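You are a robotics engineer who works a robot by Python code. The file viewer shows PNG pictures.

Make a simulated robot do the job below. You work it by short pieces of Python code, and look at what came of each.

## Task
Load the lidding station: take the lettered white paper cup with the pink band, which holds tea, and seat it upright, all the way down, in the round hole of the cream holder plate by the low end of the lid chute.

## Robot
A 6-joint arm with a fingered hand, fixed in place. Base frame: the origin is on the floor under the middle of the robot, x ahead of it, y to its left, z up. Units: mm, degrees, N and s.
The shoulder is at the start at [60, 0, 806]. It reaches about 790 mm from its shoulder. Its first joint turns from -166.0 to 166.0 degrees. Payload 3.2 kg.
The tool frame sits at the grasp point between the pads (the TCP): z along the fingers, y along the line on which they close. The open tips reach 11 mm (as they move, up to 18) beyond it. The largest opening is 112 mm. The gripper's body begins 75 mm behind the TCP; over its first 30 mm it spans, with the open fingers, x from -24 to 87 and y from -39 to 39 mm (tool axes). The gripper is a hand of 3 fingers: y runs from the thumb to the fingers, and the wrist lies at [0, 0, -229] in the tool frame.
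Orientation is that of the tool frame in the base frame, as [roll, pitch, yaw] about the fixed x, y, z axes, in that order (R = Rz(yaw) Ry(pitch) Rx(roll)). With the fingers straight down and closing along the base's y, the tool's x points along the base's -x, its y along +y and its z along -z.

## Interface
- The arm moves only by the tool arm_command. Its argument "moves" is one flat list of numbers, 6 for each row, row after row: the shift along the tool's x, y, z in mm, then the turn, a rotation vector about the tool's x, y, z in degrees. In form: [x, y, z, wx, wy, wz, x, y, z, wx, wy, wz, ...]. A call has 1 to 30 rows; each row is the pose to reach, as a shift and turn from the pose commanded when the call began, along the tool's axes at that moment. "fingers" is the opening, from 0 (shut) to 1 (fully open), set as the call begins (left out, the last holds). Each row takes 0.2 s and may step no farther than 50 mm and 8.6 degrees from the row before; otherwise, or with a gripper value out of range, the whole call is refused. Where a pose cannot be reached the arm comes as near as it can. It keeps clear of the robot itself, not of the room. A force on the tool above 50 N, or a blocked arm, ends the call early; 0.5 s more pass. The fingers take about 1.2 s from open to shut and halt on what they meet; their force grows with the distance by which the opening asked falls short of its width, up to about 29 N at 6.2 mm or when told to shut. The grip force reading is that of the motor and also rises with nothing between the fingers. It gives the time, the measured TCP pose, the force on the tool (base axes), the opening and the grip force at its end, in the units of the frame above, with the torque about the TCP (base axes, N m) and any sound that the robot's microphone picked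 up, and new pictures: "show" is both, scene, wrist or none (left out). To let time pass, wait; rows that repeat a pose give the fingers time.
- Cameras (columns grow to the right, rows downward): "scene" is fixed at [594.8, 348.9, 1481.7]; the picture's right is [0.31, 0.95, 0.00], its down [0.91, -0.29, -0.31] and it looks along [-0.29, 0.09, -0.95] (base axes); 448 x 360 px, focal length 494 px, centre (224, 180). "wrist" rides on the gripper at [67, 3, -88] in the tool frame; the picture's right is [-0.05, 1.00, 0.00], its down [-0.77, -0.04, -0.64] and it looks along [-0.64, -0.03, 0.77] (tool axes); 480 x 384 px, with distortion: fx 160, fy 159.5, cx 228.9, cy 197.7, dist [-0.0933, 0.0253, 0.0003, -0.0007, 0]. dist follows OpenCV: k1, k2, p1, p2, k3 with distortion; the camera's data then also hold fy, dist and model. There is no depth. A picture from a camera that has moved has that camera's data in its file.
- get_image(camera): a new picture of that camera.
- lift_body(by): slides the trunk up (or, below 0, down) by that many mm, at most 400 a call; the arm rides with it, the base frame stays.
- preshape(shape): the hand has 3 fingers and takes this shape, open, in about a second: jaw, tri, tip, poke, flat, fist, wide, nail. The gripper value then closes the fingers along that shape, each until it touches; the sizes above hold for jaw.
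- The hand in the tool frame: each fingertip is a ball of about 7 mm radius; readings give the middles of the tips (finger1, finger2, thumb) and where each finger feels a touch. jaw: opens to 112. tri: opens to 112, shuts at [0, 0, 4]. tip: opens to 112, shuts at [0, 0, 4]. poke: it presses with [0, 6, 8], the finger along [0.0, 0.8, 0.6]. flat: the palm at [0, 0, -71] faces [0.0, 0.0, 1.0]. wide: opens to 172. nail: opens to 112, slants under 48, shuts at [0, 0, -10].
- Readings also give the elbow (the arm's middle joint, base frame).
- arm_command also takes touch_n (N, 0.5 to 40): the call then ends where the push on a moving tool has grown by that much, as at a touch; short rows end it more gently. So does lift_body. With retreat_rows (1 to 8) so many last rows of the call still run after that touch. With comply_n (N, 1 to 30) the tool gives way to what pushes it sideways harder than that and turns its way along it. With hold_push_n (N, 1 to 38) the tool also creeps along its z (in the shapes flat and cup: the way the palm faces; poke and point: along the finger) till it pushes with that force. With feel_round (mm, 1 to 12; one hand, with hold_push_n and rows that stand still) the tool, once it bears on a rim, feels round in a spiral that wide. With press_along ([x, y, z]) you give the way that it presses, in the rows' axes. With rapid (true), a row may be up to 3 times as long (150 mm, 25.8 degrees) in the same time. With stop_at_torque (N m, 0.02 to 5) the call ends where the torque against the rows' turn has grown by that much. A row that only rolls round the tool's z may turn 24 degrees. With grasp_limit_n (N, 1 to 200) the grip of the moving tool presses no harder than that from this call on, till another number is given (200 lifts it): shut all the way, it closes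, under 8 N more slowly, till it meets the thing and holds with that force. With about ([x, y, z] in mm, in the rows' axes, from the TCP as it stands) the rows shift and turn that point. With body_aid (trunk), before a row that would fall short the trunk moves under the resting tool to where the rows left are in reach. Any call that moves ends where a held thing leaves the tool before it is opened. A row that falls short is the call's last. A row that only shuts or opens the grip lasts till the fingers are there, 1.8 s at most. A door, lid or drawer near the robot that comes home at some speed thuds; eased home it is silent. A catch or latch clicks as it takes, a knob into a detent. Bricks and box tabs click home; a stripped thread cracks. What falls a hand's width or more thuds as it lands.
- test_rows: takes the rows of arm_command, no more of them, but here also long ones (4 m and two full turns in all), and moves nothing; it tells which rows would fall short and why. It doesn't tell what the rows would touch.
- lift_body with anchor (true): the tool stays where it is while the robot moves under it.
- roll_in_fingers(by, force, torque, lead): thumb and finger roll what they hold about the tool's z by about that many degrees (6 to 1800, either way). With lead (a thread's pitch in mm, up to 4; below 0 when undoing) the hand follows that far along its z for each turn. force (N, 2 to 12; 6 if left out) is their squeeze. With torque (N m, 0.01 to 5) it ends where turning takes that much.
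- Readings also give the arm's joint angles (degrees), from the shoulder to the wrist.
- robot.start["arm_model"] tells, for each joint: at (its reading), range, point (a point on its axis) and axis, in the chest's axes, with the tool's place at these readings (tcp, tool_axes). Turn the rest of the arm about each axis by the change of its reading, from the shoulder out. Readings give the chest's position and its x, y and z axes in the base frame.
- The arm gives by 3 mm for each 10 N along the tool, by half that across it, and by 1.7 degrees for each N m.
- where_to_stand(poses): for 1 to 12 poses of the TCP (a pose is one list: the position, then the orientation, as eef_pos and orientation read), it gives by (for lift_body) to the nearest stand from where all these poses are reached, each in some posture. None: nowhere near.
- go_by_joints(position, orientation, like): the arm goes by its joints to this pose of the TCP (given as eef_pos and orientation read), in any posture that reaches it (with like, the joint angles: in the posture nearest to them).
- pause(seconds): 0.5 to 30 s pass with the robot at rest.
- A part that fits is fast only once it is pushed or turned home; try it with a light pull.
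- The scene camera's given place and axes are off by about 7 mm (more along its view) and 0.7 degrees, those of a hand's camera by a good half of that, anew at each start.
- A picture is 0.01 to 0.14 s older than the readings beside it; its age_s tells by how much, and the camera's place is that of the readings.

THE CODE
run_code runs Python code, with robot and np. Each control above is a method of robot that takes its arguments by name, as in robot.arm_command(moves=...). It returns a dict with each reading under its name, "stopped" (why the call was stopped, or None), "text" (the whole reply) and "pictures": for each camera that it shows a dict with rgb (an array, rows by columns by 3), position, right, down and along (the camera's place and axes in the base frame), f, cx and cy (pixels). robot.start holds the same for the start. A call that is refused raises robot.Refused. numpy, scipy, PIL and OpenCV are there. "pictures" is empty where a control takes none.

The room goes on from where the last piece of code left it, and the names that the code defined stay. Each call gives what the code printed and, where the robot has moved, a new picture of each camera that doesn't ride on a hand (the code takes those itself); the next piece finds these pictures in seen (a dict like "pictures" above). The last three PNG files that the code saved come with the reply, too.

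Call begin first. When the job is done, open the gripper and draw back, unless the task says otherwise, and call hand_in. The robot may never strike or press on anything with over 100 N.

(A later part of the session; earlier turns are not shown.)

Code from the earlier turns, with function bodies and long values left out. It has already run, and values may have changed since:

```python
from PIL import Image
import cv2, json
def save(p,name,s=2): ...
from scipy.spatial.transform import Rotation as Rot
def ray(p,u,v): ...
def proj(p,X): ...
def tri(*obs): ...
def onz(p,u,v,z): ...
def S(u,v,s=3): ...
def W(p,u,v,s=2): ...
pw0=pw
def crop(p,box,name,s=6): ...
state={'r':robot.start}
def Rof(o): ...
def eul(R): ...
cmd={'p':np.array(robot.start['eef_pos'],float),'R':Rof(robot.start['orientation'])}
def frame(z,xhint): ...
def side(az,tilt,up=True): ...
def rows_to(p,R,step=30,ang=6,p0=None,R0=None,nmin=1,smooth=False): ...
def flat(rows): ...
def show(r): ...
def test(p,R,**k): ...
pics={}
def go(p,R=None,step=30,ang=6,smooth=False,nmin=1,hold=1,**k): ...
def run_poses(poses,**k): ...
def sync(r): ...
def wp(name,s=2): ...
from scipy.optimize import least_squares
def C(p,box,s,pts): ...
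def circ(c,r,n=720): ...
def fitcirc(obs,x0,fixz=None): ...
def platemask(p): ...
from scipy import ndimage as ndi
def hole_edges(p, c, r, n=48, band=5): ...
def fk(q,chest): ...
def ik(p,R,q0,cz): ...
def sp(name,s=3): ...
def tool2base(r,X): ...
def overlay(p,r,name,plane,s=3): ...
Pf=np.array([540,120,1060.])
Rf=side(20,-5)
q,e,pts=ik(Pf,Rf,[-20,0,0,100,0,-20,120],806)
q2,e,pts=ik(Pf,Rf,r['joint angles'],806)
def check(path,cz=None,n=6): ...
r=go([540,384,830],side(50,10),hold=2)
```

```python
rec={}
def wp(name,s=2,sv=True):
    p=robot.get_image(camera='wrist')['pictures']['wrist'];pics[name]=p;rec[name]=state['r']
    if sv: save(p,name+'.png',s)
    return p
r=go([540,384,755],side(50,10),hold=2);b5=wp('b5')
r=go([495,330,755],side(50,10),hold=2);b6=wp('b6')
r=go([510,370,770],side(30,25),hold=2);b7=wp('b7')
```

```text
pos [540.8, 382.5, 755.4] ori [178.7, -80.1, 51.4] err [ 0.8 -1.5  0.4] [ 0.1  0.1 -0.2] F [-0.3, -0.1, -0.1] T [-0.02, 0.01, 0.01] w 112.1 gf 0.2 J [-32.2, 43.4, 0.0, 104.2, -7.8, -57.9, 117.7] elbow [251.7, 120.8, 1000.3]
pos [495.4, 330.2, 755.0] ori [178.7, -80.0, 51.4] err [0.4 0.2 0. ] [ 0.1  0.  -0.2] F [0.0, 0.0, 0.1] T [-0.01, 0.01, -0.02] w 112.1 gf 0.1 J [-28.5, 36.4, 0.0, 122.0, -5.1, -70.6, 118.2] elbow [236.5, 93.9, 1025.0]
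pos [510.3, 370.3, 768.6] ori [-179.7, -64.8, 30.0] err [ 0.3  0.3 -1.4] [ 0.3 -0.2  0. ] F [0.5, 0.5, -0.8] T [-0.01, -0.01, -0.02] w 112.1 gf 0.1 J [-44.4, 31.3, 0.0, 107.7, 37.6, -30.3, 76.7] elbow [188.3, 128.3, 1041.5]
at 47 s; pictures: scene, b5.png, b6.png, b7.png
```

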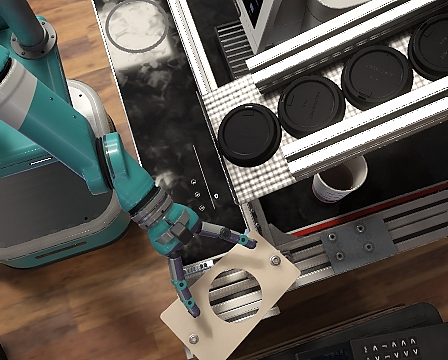

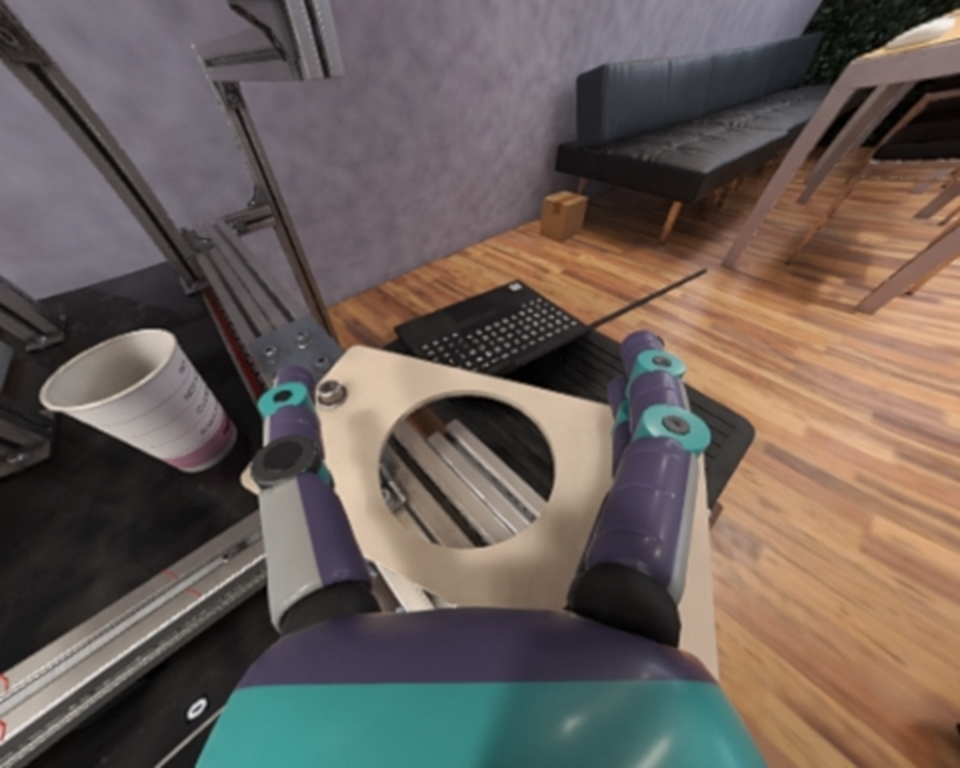

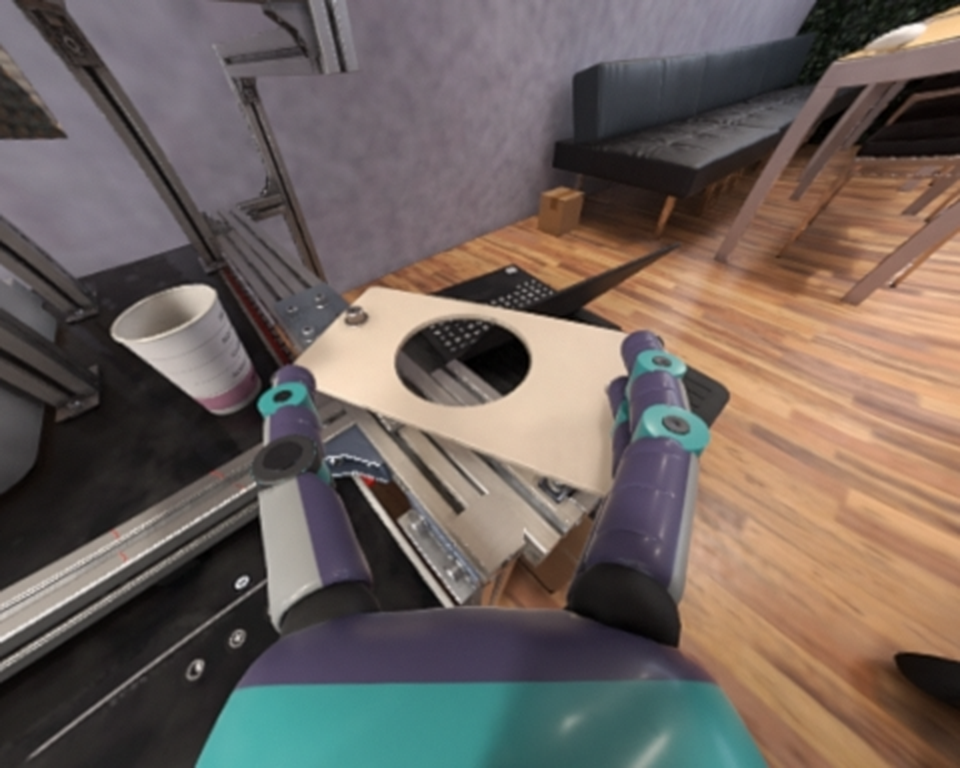

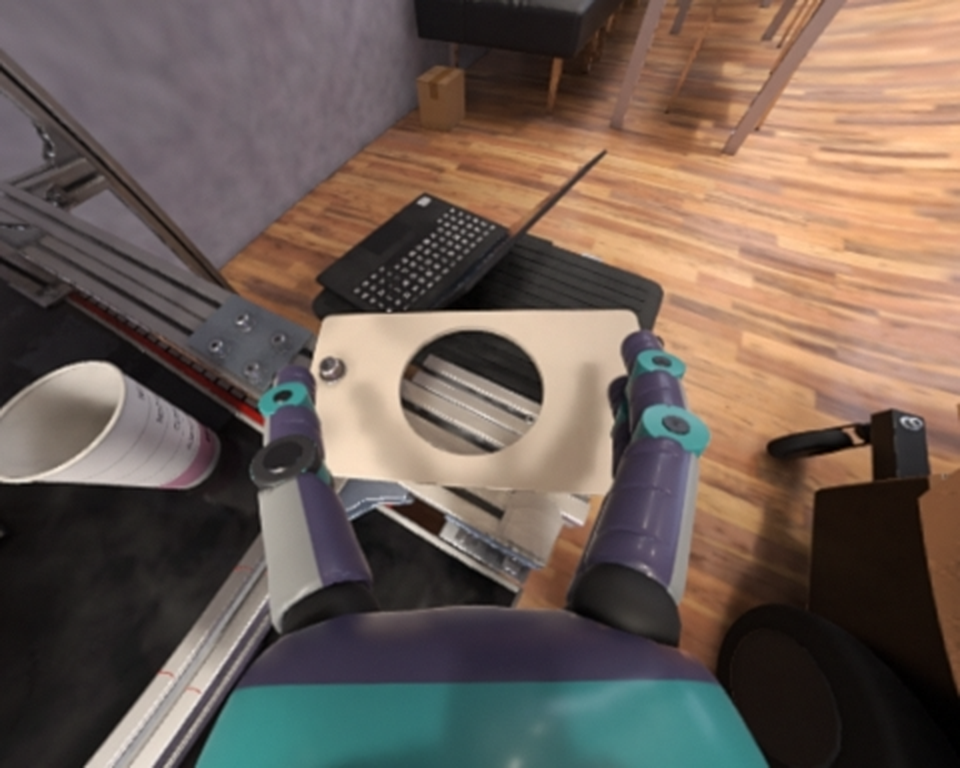

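```python
pics['pw0']=pw0
names=['pw0','a1','a2','a3','a4','a5','a6','a7','b1','b3','b4','b5','b6','b7']
sift=cv2.SIFT_create(nfeatures=3000,contrastThreshold=0.02)
mask=np.full((768,960),255,np.uint8);mask[600:]=0;mask[355:,235:390]=0;mask[320:,560:720]=0
feat={}
def getfeat(n):
    g=cv2.cvtColor(cv2.resize(pics[n]['rgb'],None,fx=2,fy=2,interpolation=cv2.INTER_CUBIC),cv2.COLOR_RGB2GRAY)
    k,d=sift.detectAndCompute(g,mask);uv=(np.array([x.pt for x in k])+.5)/2-.5-0.125
    p=pics[n];K=np.array([[p['f'],0,p['cx']],[0,p['fy'],p['cy']],[0,0,1]])
    xy=cv2.undistortPointsIter(uv[:,None],K,np.array(p['dist']),None,None,(3,100,1e-9))[:,0]
    b=np.c_[xy,np.ones(len(xy))];b/=np.linalg.norm(b,axis=1)[:,None]
    feat[n]=(b,d)
def camR(p):
    M=np.stack([p['right'],p['down'],p['along']],1);u,_,vt=np.linalg.svd(M);return u@vt
def corr(p,x):
    R=camR(p);q=dict(p);q['position']=p['position']+R@x[3:6];R=R@Rot.from_rotvec(x[:3],degrees=True).as_matrix()
    q['right'],q['down'],q['along']=R.T;return q
def epi(pa,pb,ba,bb):
    da=ba@camR(pa).T;db=bb@camR(pb).T;t=pb['position']-pa['position'];t=t/np.linalg.norm(t)
    na=np.cross(t,da);nb=np.cross(t,db)
    return 160*np.sum(na*db,1)/np.sqrt(np.sum(na**2,1)+np.sum(nb**2,1)+1e-9)
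def getmatches(names):
    M=[];bf=cv2.BFMatcher()
    for n in names:
        if n not in feat:getfeat(n)
    for i,a in enumerate(names):
        for b in names[i+1:]:
            if np.linalg.norm(pics[a]['position']-pics[b]['position'])<30: continue
            m=[x for x,y in bf.knnMatch(feat[a][1],feat[b][1],k=2) if x.distance<0.7*y.distance]
            if len(m)<8: continue
            ba=feat[a][0][[x.queryIdx for x in m]];bb=feat[b][0][[x.trainIdx for x in m]]
            ok=np.abs(epi(pics[a],pics[b],ba,bb))<3.5
            if ok.sum()>=8:M.append((a,b,ba[ok],bb[ok]))
    return M
M=getmatches(names);print(len(M),sum(len(m[2]) for m in M))
def res(x):
    cp={n:corr(pics[n],x) for n in names}
    return np.concatenate([epi(cp[a],cp[b],ba,bb) for a,b,ba,bb in M]+[x[:3]/0.5*.5,x[3:]/4*.5])
s=least_squares(res,np.zeros(6),loss='soft_l1',f_scale=0.3)
np.set_printoptions(precision=2)
print(s.x,np.median(np.abs(res(np.zeros(6)))),np.median(np.abs(s.fun)));cal=s.x
for use in (np.zeros(6),cal):
    E=[]
    for nm in ['a1','b1','b3','b4','b5','b6','b7']:
        p=corr(pics[nm],use);e=hole_edges(p,np.array([540,384,706.]),40,band=7)
        x,f=fitcirc(e,[540,384,706,40],fixz=706);print(nm,len(e),x,np.abs(f).mean().round(2));E+=e
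    x,f=fitcirc(E,[540,384,706,40]);print('all',x,np.abs(f).mean())
```

```text
65 4323
[ 0.02  0.06 -0.12 -2.3   0.43 -3.99] 0.18828209875837626 0.16450418305783449
a1 46 [539.89 381.73 709.77  40.06] 0.22
b1 48 [539.02 381.57 713.48  39.66] 0.21
b3 46 [542.7  383.47 706.    40.53] 0.29
b4 42 [542.78 384.5  713.51  40.31] 0.7
b5 37 [541.63 384.77 713.37  40.3 ] 0.95
b6 48 [ 541.49  382.05 -263.06   39.58] 0.35
b7 43 [541.91 382.73 698.56  40.59] 0.35
all [542.76 384.55 703.37  40.81] 0.6743322654411954
a1 47 [539.41 383.83 706.    40.54] 0.24
b1 48 [538.84 384.09 704.12  40.29] 0.22
b3 45 [540.46 384.35 706.    41.04] 0.27
b4 42 [540.95 383.95 706.    40.77] 0.79
b5 37 [ 539.02  385.   -263.07   41.34] 0.74
b6 48 [540.03 383.52 706.    40.44] 0.33
b7 41 [540.77 384.47 706.    41.51] 0.38
all [540.35 384.73 705.24  41.13] 0.5698282043751516
at 47 s; pictures: none, as the robot has not moved
```

```python
def sphere_outline(p,c,rad):
    d=c-p['position'];d/=np.linalg.norm(d);u=np.cross(d,[0,0,1.]);u/=np.linalg.norm(u);v=np.cross(d,u)
    t=np.linspace(0,2*np.pi,24,endpoint=False);return c+rad*(np.outer(np.cos(t),u)+np.outer(np.sin(t),v))
def draw(p,sets,name,box=None,s=4):
    box=box or (0,0,p['rgb'].shape[1],p['rgb'].shape[0])
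    im=cv2.resize(p['rgb'][box[1]:box[3],box[0]:box[2]],None,fx=s,fy=s,interpolation=cv2.INTER_CUBIC).copy()
    for X,col in sets:
        for q in (proj(p,X)-box[:2]+.5)*s-.5:
            if np.all(np.abs(q)<5000): cv2.circle(im,(int(round(q[0])),int(round(q[1]))),1,col,-1)
    Image.fromarray(im).save(name)
HOLE=np.array([540,384.3,706.])
for nm in ('b5','b6','b7'):
    p=corr(pics[nm],cal);tips=tool2base(rec[nm],np.array(rec[nm]['fingertips']))
    draw(p,[(circ(HOLE,41,90),(255,0,0)),(circ([393,622,695],44.5,60),(0,255,0)),(circ([393,622,585],30,40),(0,255,0))]+[(sphere_outline(p,t,7),(255,255,0)) for t in tips],nm+'.png',(0,130,360,300),4)
```

```text
at 47 s; pictures: b5.png, b6.png, b7.png
```

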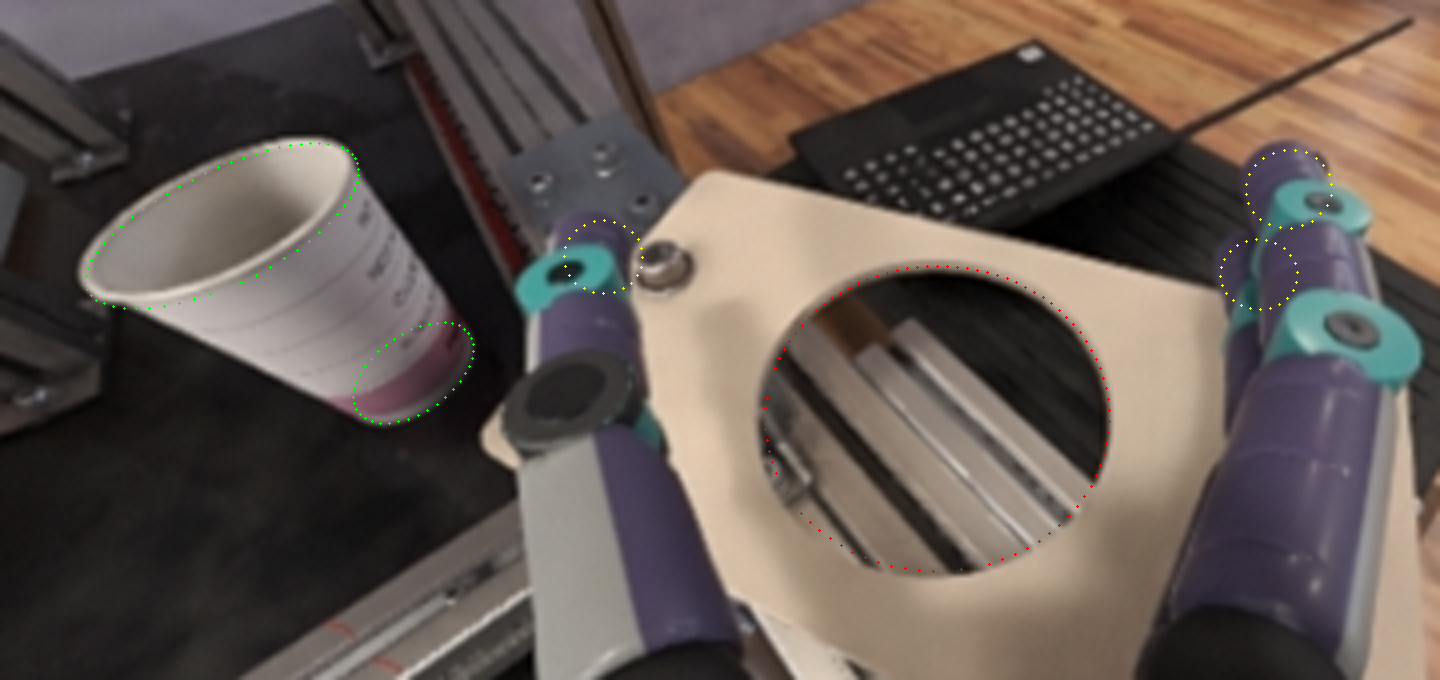

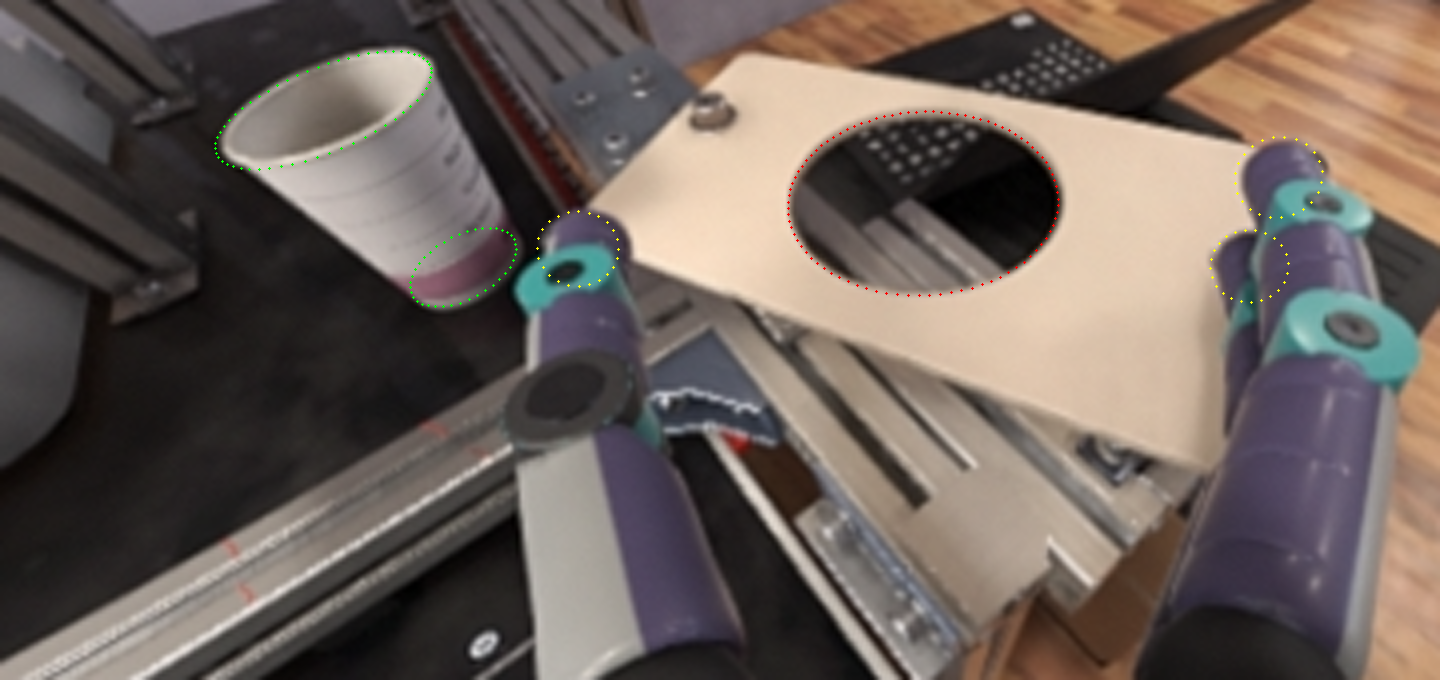

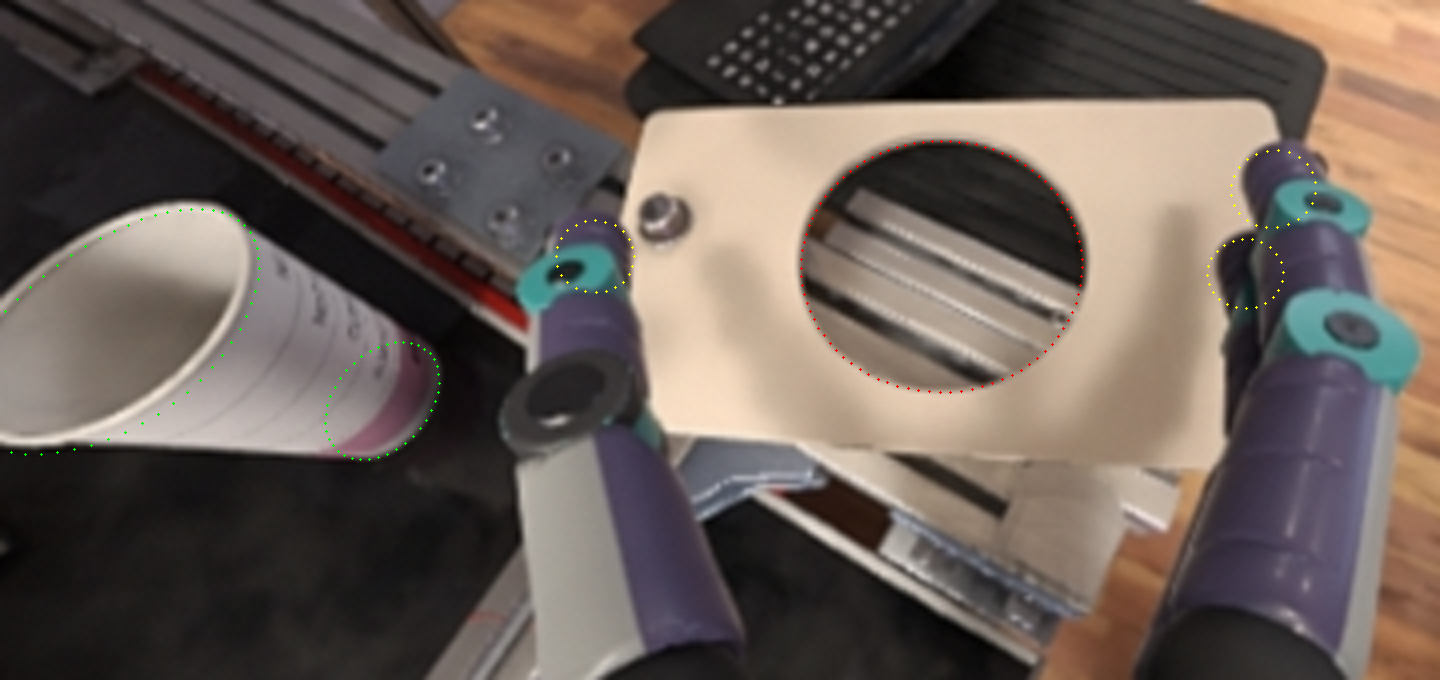

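```python
r=go([500,320,830],side(50,10))
r=go([380,335,825],side(60,10))
r=robot.lift_body(by=-80,anchor=True);print(r['text']);state['r']=r
check([([330,370,760],side(60,10)),([262,420,745],side(60,10)),([293,449,700],side(60,10)),([393,622,679],side(60,10))])
r=go([330,370,760],side(60,10),hold=2);c1=wp('c1')
r=go([270,410,745],side(60,10),hold=2);c2=wp('c2')
```

```text
pos [499.8, 320.0, 829.5] ori [179.2, -80.0, 50.8] err [-0.2  0.  -0.5] [-0.01  0.   -0.14] F [-0.1, 1.1, 0.2] T [0.02, -0.01, -0.01] w 112.1 gf 0.1 J [-26.7, 23.9, 0.0, 120.7, -16.5, -56.4, 122.8] elbow [193.6, 64.1, 1064.2]
pos [380.1, 334.4, 827.3] ori [179.5, -80.0, 60.4] err [ 0.1 -0.6  2.3] [-0.11  0.   -0.07] F [0.0, 0.2, 0.5] T [-0.01, -0.02, 0.03] w 112.1 gf 0.1 J [-34.2, 13.9, 0.0, 139.9, -12.3, -66.6, 121.2] elbow [145.7, 59.4, 1085.2]
clock: 51.9
eef_pos: [379.8, 334.7, 827.5]
orientation: [179.2, -80.0, 60.5]
wrist_force: [0.0, 0.1, -0.5]
ft_torque: [-0.02, 0.0, -0.02]
grip_width: 112.1
grip_force: 0.0
shape: jaw
fingertips: [[9.5, 62.9, 5.1], [-10.3, 63.1, 4.9], [0.6, -64.0, 4.0]]
joint angles: [-34.3, 0.8, 0.0, 133.0, -28.6, -47.0, 130.8]
elbow: [92.4, 24.2, 1021.1]
trunk travel left (down, up): [-209.0, 381.0]
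chest position: [-0.4, -0.3, 725.6]
chest axes: [[1.0, 0.0, 0.0001], [0.0, 1.0, -0.0001], [-0.0001, 0.0001, 1.0]]
[330. 370. 760.] min [-48.17   1.72   0.   134.84 -23.65 -60.76 113.53   0.  ] max [-36.38   9.09   0.   142.12   1.49 -48.56 127.16   0.  ]
[262. 420. 745.] min [-68.43   9.45   0.   141.51   6.   -64.31 103.04   0.  ] max [-51.59  13.06   0.   142.68  27.63 -61.19 111.45   0.  ]
[293. 449. 700.] min [-67.73  15.41   0.   133.97  25.1  -71.35 104.12   0.  ] max [-64.73  26.62   0.   140.45  27.12 -65.8  107.94   0.  ]
[393. 622. 679.] min [-64.23  30.7    0.    76.02  14.57 -66.54  95.39   0.  ] max [-62.76  55.35   0.   125.95  23.15 -36.49 106.16   0.  ]
pos [330.6, 370.8, 759.8] ori [179.1, -80.1, 60.5] err [ 0.6  0.8 -0.2] [-0.41  0.1  -0.09] F [0.0, 0.0, 0.1] T [-0.04, 0.01, 0.01] w 112.1 gf 0.1 J [-48.2, 9.7, 0.0, 142.2, 2.4, -61.6, 113.2] elbow [113.5, 64.0, 1011.4]
pos [269.3, 409.7, 744.2] ori [179.4, -80.1, 60.3] err [-0.7 -0.3 -0.8] [-0.3   0.1  -0.05] F [0.2, 0.1, -0.5] T [0.0, 0.01, -0.01] w 112.1 gf 0.1 J [-66.0, 12.7, 0.0, 143.1, 25.3, -65.6, 104.7] elbow [99.8, 91.0, 1007.9]
at 54 s; pictures: scene, c1.png, c2.png
```

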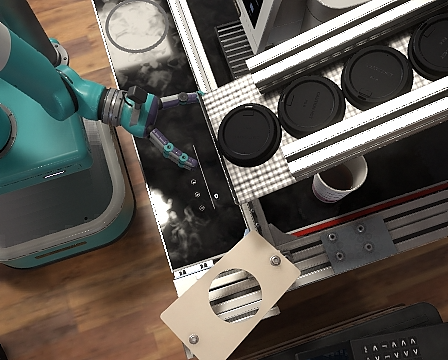

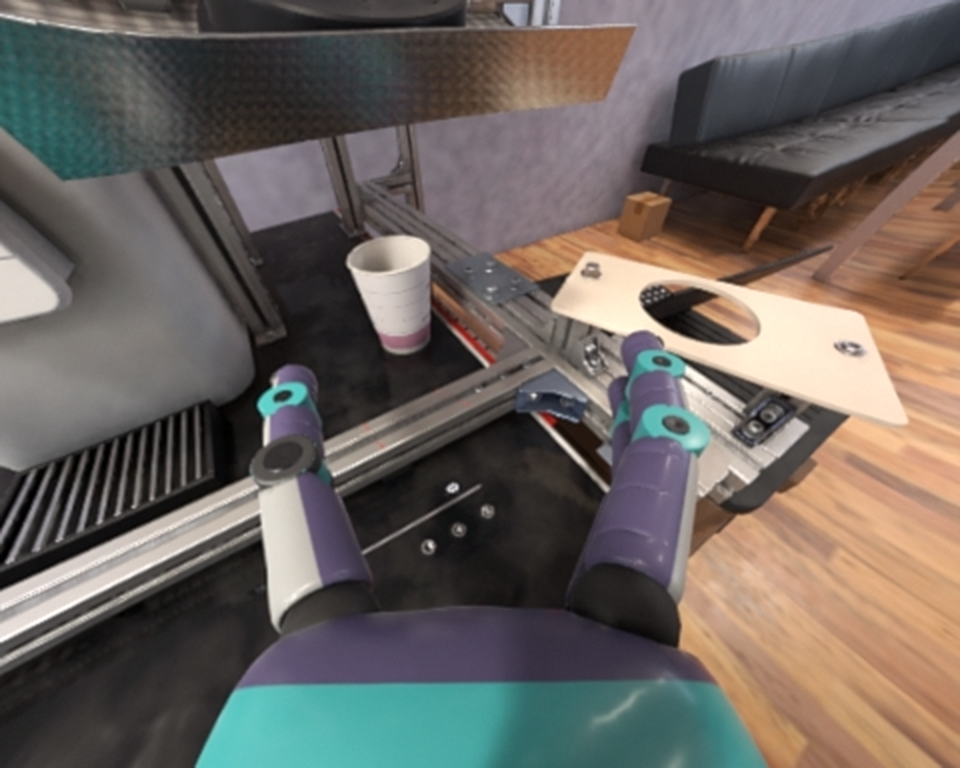

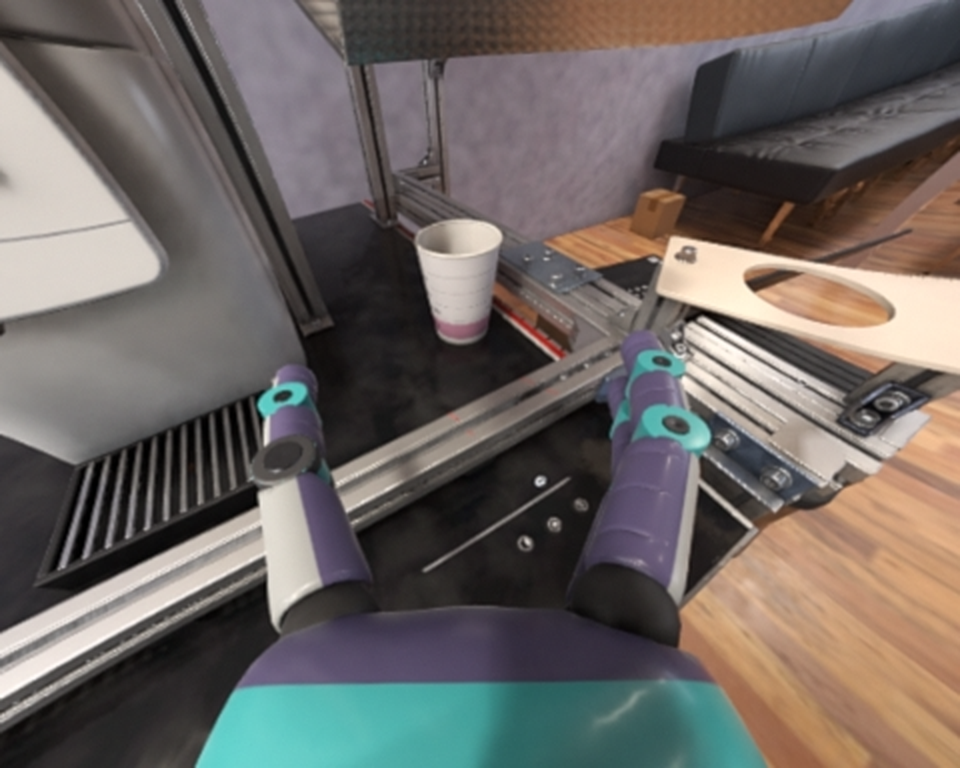

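```python
r=go([290,445,698],side(60,10),hold=2);c3=wp('c3')
r=go([343,535,690],side(60,10),hold=2,touch_n=6);c4=wp('c4')
cc=lambda n:corr(pics[n],cal)
print('lip bottom L',tri(W(cc('a5'),253,199),W(cc('a6'),208,79),W(cc('c1'),62,180),W(cc('c2'),347,66)))
print('lip bottom R',tri(W(cc('a5'),556,183),W(cc('a6'),683,47),W(cc('c1'),605,98),W(cc('c2'),838,17)))
print('rail red far',tri(W(cc('c1'),365,426),W(cc('c2'),455,414),W(cc('b5'),171,576),W(cc('b6'),116,534),W(cc('b4'),143,666)))
print('rail red near',tri(W(cc('c1'),380,446),W(cc('c2'),471,434),W(cc('b5'),195,593),W(cc('b6'),124,557),W(cc('b4'),150,693)))
print('machine corner',tri(W(cc('c1'),58,306),W(cc('c2'),158,277),W(cc('a6'),246,224),W(cc('a7'),278,210)))
```

```text
pos [286.6, 445.0, 700.6] ori [179.5, -80.1, 60.2] err [-3.4  0.   2.6] [-0.3   0.1  -0.03] F [0.3, 0.0, -0.3] T [-0.01, 0.02, -0.03] w 112.1 gf 0.0 J [-65.5, 26.2, 0.0, 135.7, 26.7, -73.1, 108.3] elbow [127.9, 145.5, 976.2]
pos [343.6, 536.2, 689.1] ori [179.4, -79.8, 60.3] err [ 0.6  1.2 -0.9] [-0.3  -0.2  -0.05] F [0.0, 0.2, -1.1] T [-0.01, 0.02, 0.03] w 112.1 gf 0.1 J [-63.4, 39.6, 0.0, 108.7, 19.8, -56.5, 102.4] elbow [155.2, 191.2, 932.4]
lip bottom L (array([255.8 , 423.8 , 827.89]), array([0.39, 1.11, 1.74, 0.7 ]))
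lip bottom R (array([436.02, 423.52, 827.73]), array([1.53, 0.32, 1.61, 1.36]))
rail red far (array([305.54, 491.93, 609.88]), array([10.34,  1.87, 44.1 , 17.07, 20.03]))
rail red near (array([309.52, 470.15, 606.07]), array([ 9.94,  0.47, 49.9 , 19.38, 22.06]))
machine corner (array([169.97, 548.09, 759.07]), array([1.11, 1.72, 0.54, 1.47]))
at 60 s; pictures: scene, c3.png, c4.png
```

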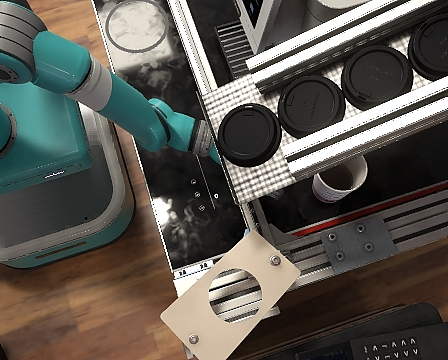

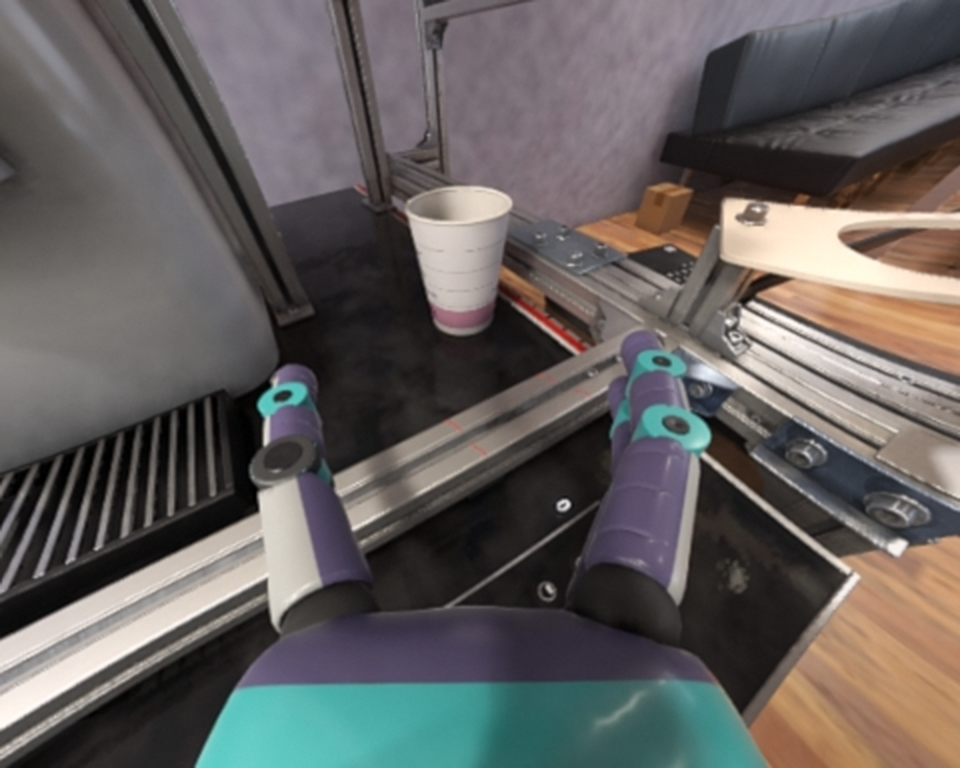

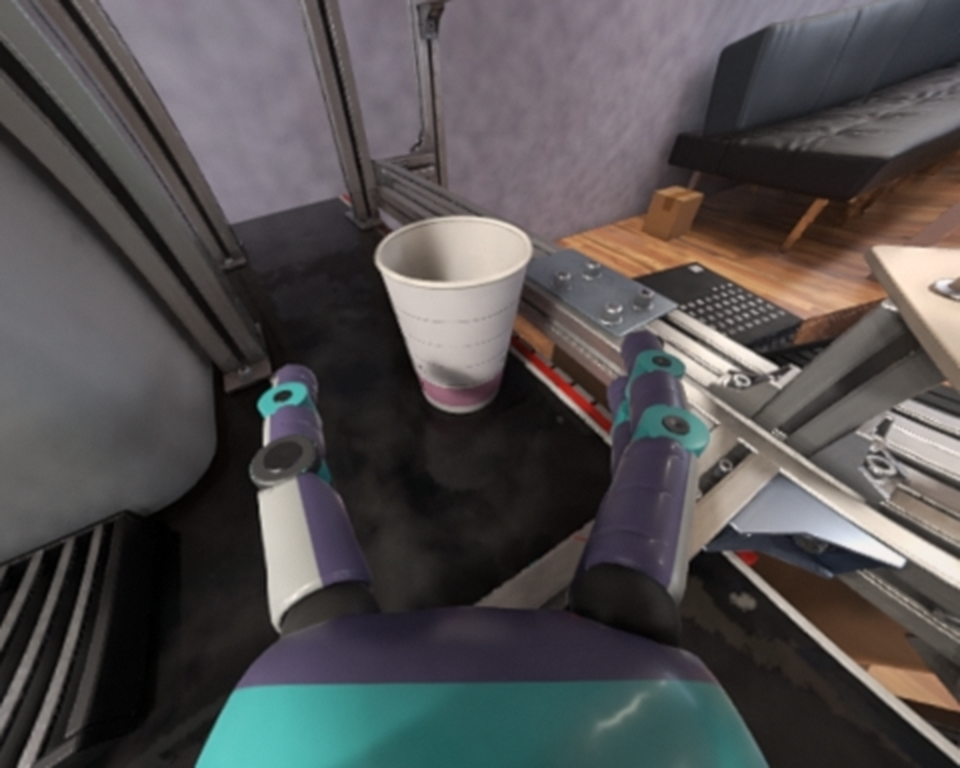

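```python
print('rail red far',tri(W(cc('c1'),365,426),W(cc('c2'),455,414),W(cc('c3'),455,426),W(cc('b6'),116,534),W(cc('b4'),143,666),W(cc('b7'),168,674)))
print('rail red near',tri(W(cc('c1'),380,446),W(cc('c2'),471,434),W(cc('c3'),479,450),W(cc('b6'),124,557),W(cc('b4'),150,693),W(cc('b7'),193,690)))
def outer_edges(p,c,r,sel=None,n=72,band=4):
    # outer silhouette of a bright circle against a darker background, searched along the picture normal
    g=p['rgb'].astype(float).mean(2);Q=proj(p,circ(c,r,n));cen=proj(p,np.array(c,float))[0];out=[]
    for i in range(n):
        t=Q[(i+1)%n]-Q[i-1];nrm=np.array([t[1],-t[0]]);nrm/=np.linalg.norm(nrm)
        if nrm@(Q[i]-cen)<0:nrm=-nrm
        ss=np.linspace(-band,band,81);q=Q[i]+np.outer(ss,nrm)
        if q.min()<1: continue
        v=ndi.map_coordinates(g,[q[:,1],q[:,0]],order=3,mode='nearest')
        if v.max()-v[-10:].mean()<65 or v[-10:].mean()>110: continue
        j=np.argmin(np.gradient(v)); 
        if 3<j<77: out.append((p,*q[j]))
    return out
def fitc(obs,x0,loss='soft_l1'):
    groups={}
    for p,u,v in obs: groups.setdefault(id(p),[p,[]])[1].append((u,v))
    def res(x):
        out=[]
        for p,uv in groups.values():
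            uv=np.array(uv);Q=proj(p,circ(x[:3],x[3],720));cen=Q.mean(0)
            j=np.argmin(((Q[None]-uv[:,None])**2).sum(2),1);t=Q[(j+1)%720]-Q[j-1];n=np.c_[t[:,1],-t[:,0]];n/=np.linalg.norm(n,axis=1)[:,None]
            out.append(((uv-Q[j])*n).sum(1))
        return np.concatenate(out)
    s=least_squares(res,np.array(x0,float),loss=loss,f_scale=0.3);return s.x,np.median(np.abs(s.fun))
x=np.array([393,622,696,44.5]);xb=np.array([393,622,585,30.])
vs=['a5','a6','a7','b3','b4','b5','b6','b7','c1','c2','c3','c4']
for it in range(2):
    E=sum([outer_edges(cc(n),x[:3],x[3],band=4-it) for n in vs],[]);x,f=fitc(E,x);print('rim',len(E),x,f)
    E=sum([outer_edges(cc(n),xb[:3],xb[3],band=3-it) for n in vs],[]);xb,f=fitc(E,xb);print('base',len(E),xb,f)
draw(cc('c4'),[(circ(x[:3],x[3],90),(0,255,0)),(circ(xb[:3],xb[3],60),(0,255,0))],'d1.png',(170,90,290,220),8)
draw(cc('b5'),[(circ(x[:3],x[3],90),(0,255,0)),(circ(xb[:3],xb[3],60),(0,255,0))],'d2.png',(10,150,130,250),8)
```

```text
rail red far (array([297.89, 476.76, 630.43]), array([3.09, 2.78, 0.93, 1.68, 2.29, 0.52]))
rail red near (array([300.42, 455.81, 628.74]), array([1.65, 1.73, 0.41, 1.43, 1.24, 1.16]))
rim 538 [392.7  627.26 694.51  45.05] 0.3400346028907997
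base 264 [393.67 627.92 581.26  33.6 ] 0.25923171869125206
rim 541 [392.72 627.34 694.54  44.95] 0.3644257114414822
base 275 [394.58 628.52 581.38  34.61] 0.26825486986039737
at 60 s; pictures: d1.png, d2.png
```

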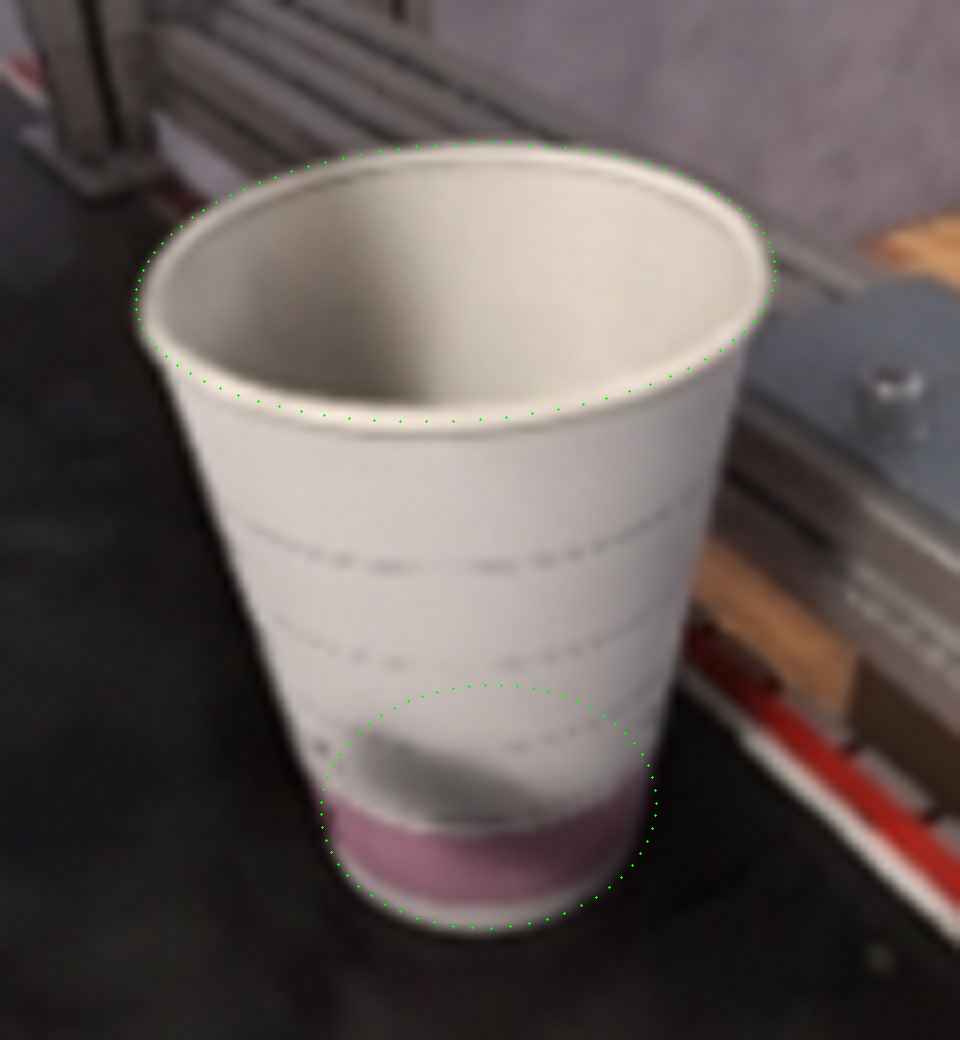

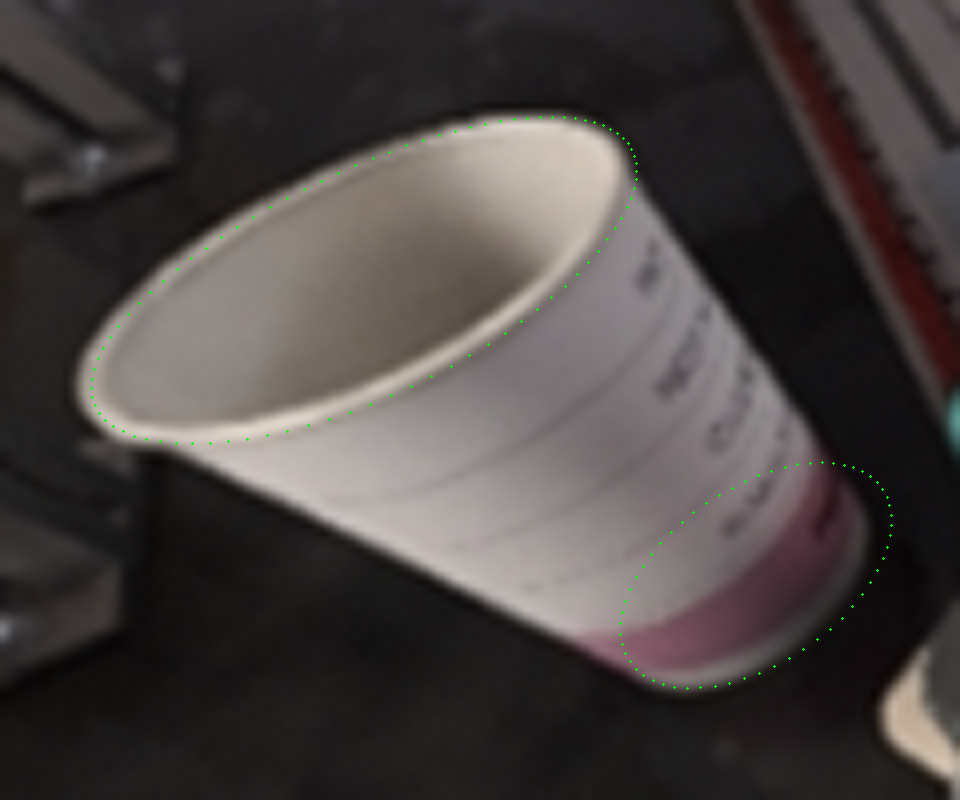

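```python
r=go([370,587,681],side(60,10),hold=2,touch_n=4);c5=wp('c5')
E=outer_edges(cc('c5'),x[:3],x[3],band=4)
E4=outer_edges(cc('c4'),x[:3],x[3],band=4)
print(len(E),fitc(E+E4,x))
E3=sum([outer_edges(cc(n),x[:3],x[3],band=4) for n in ('c3','c2','c1')],[])
print(fitc(E+E4+E3,x))
draw(cc('c5'),[(circ(x[:3],x[3],90),(0,255,0))],'d1.png',(120,100,360,280),4)
```

```text
pos [373.2, 585.4, 681.8] ori [179.5, -79.8, 60.3] err [ 3.2 -1.6  0.8] [-0.2  -0.2  -0.05] F [0.0, 0.3, -0.3] T [0.0, 0.03, 0.0] w 112.1 gf 0.1 J [-62.9, 48.2, 0.0, 91.4, 16.9, -46.2, 98.7] elbow [170.1, 217.7, 896.1]
46 (array([391.89, 628.96, 693.57,  45.15]), np.float64(0.408466947859896))
(array([391.35, 627.7 , 694.37,  44.81]), np.float64(0.3780501794129886))
at 63 s; pictures: scene, c5.png, d1.png
```

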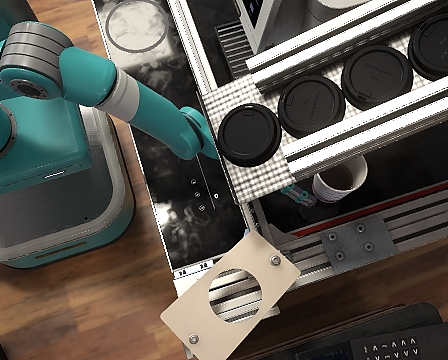

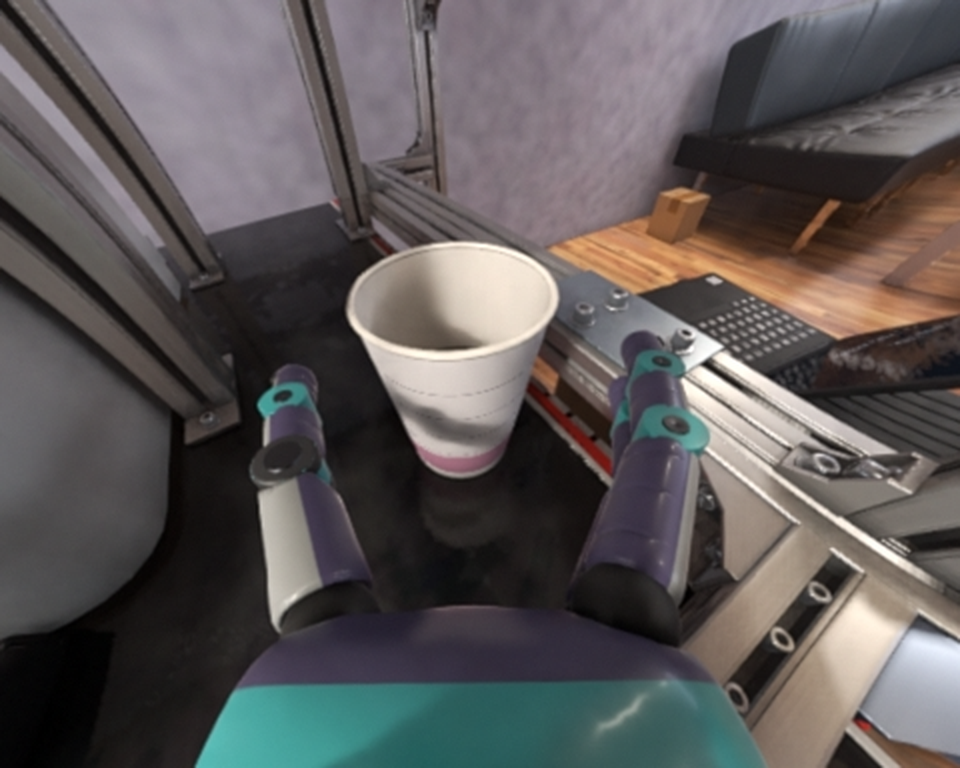

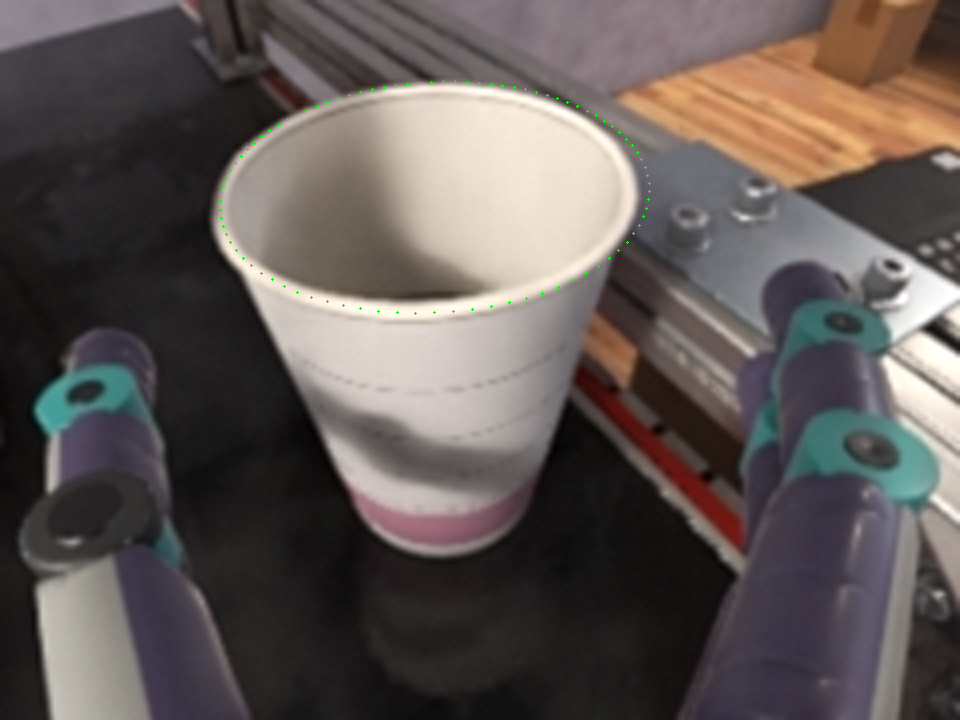

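```python
r=go([390.8,625.8,679.5],side(60,10),hold=3,touch_n=3);c6=wp('c6')
# nominal camera in the tool frame, averaged over the pictures
Ts=[];Rs=[]
for n in rec:
    Rr=Rof(rec[n]['orientation']);Ts.append(Rr.T@(pics[n]['position']-rec[n]['eef_pos']));Rs.append(Rr.T@camR(pics[n]))
Tc=np.median(Ts,0);Rc=Rot.from_matrix(np.array(Rs)).mean().as_matrix();print(Tc,np.std(Ts,0));print(Rc)
def camat(p,P,R):
    q=dict(p);q['position']=np.array(P)+R@Tc;q['right'],q['down'],q['along']=(R@Rc).T;return corr(q,cal)
pc=camat(c6,cmd['p'],cmd['R'])
E=outer_edges(pc,[391.8,627.5,694.5],45,band=5);print(len(E),fitc(E,[391.8,627.5,694.5,45]))
draw(pc,[(circ([391.8,627.5,694.5],45,90),(0,255,0)),(circ([391.8,627.5,583],30,60),(0,255,0))],'d1.png',(110,110,370,320),4)
```

```text
pos [393.3, 625.7, 679.2] ori [179.5, -79.8, 60.3] err [ 2.5 -0.1 -0.3] [-0.2  -0.2  -0.05] F [0.3, 0.3, -0.1] T [0.04, 0.03, 0.02] w 112.1 gf 0.2 J [-63.0, 55.8, 0.0, 75.3, 15.5, -36.2, 94.5] elbow [181.9, 233.6, 868.0]
[ 66.64   3.31 -87.02] [1.33 1.16 1.15]
[[-0.05 -0.77 -0.63]
 [ 1.   -0.04 -0.03]
 [-0.   -0.63  0.77]]
64 (array([ 863.09, 1499.78, -181.54,  610.22]), np.float64(0.2214420909473761))
at 66 s; pictures: scene, c6.png, d1.png
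```

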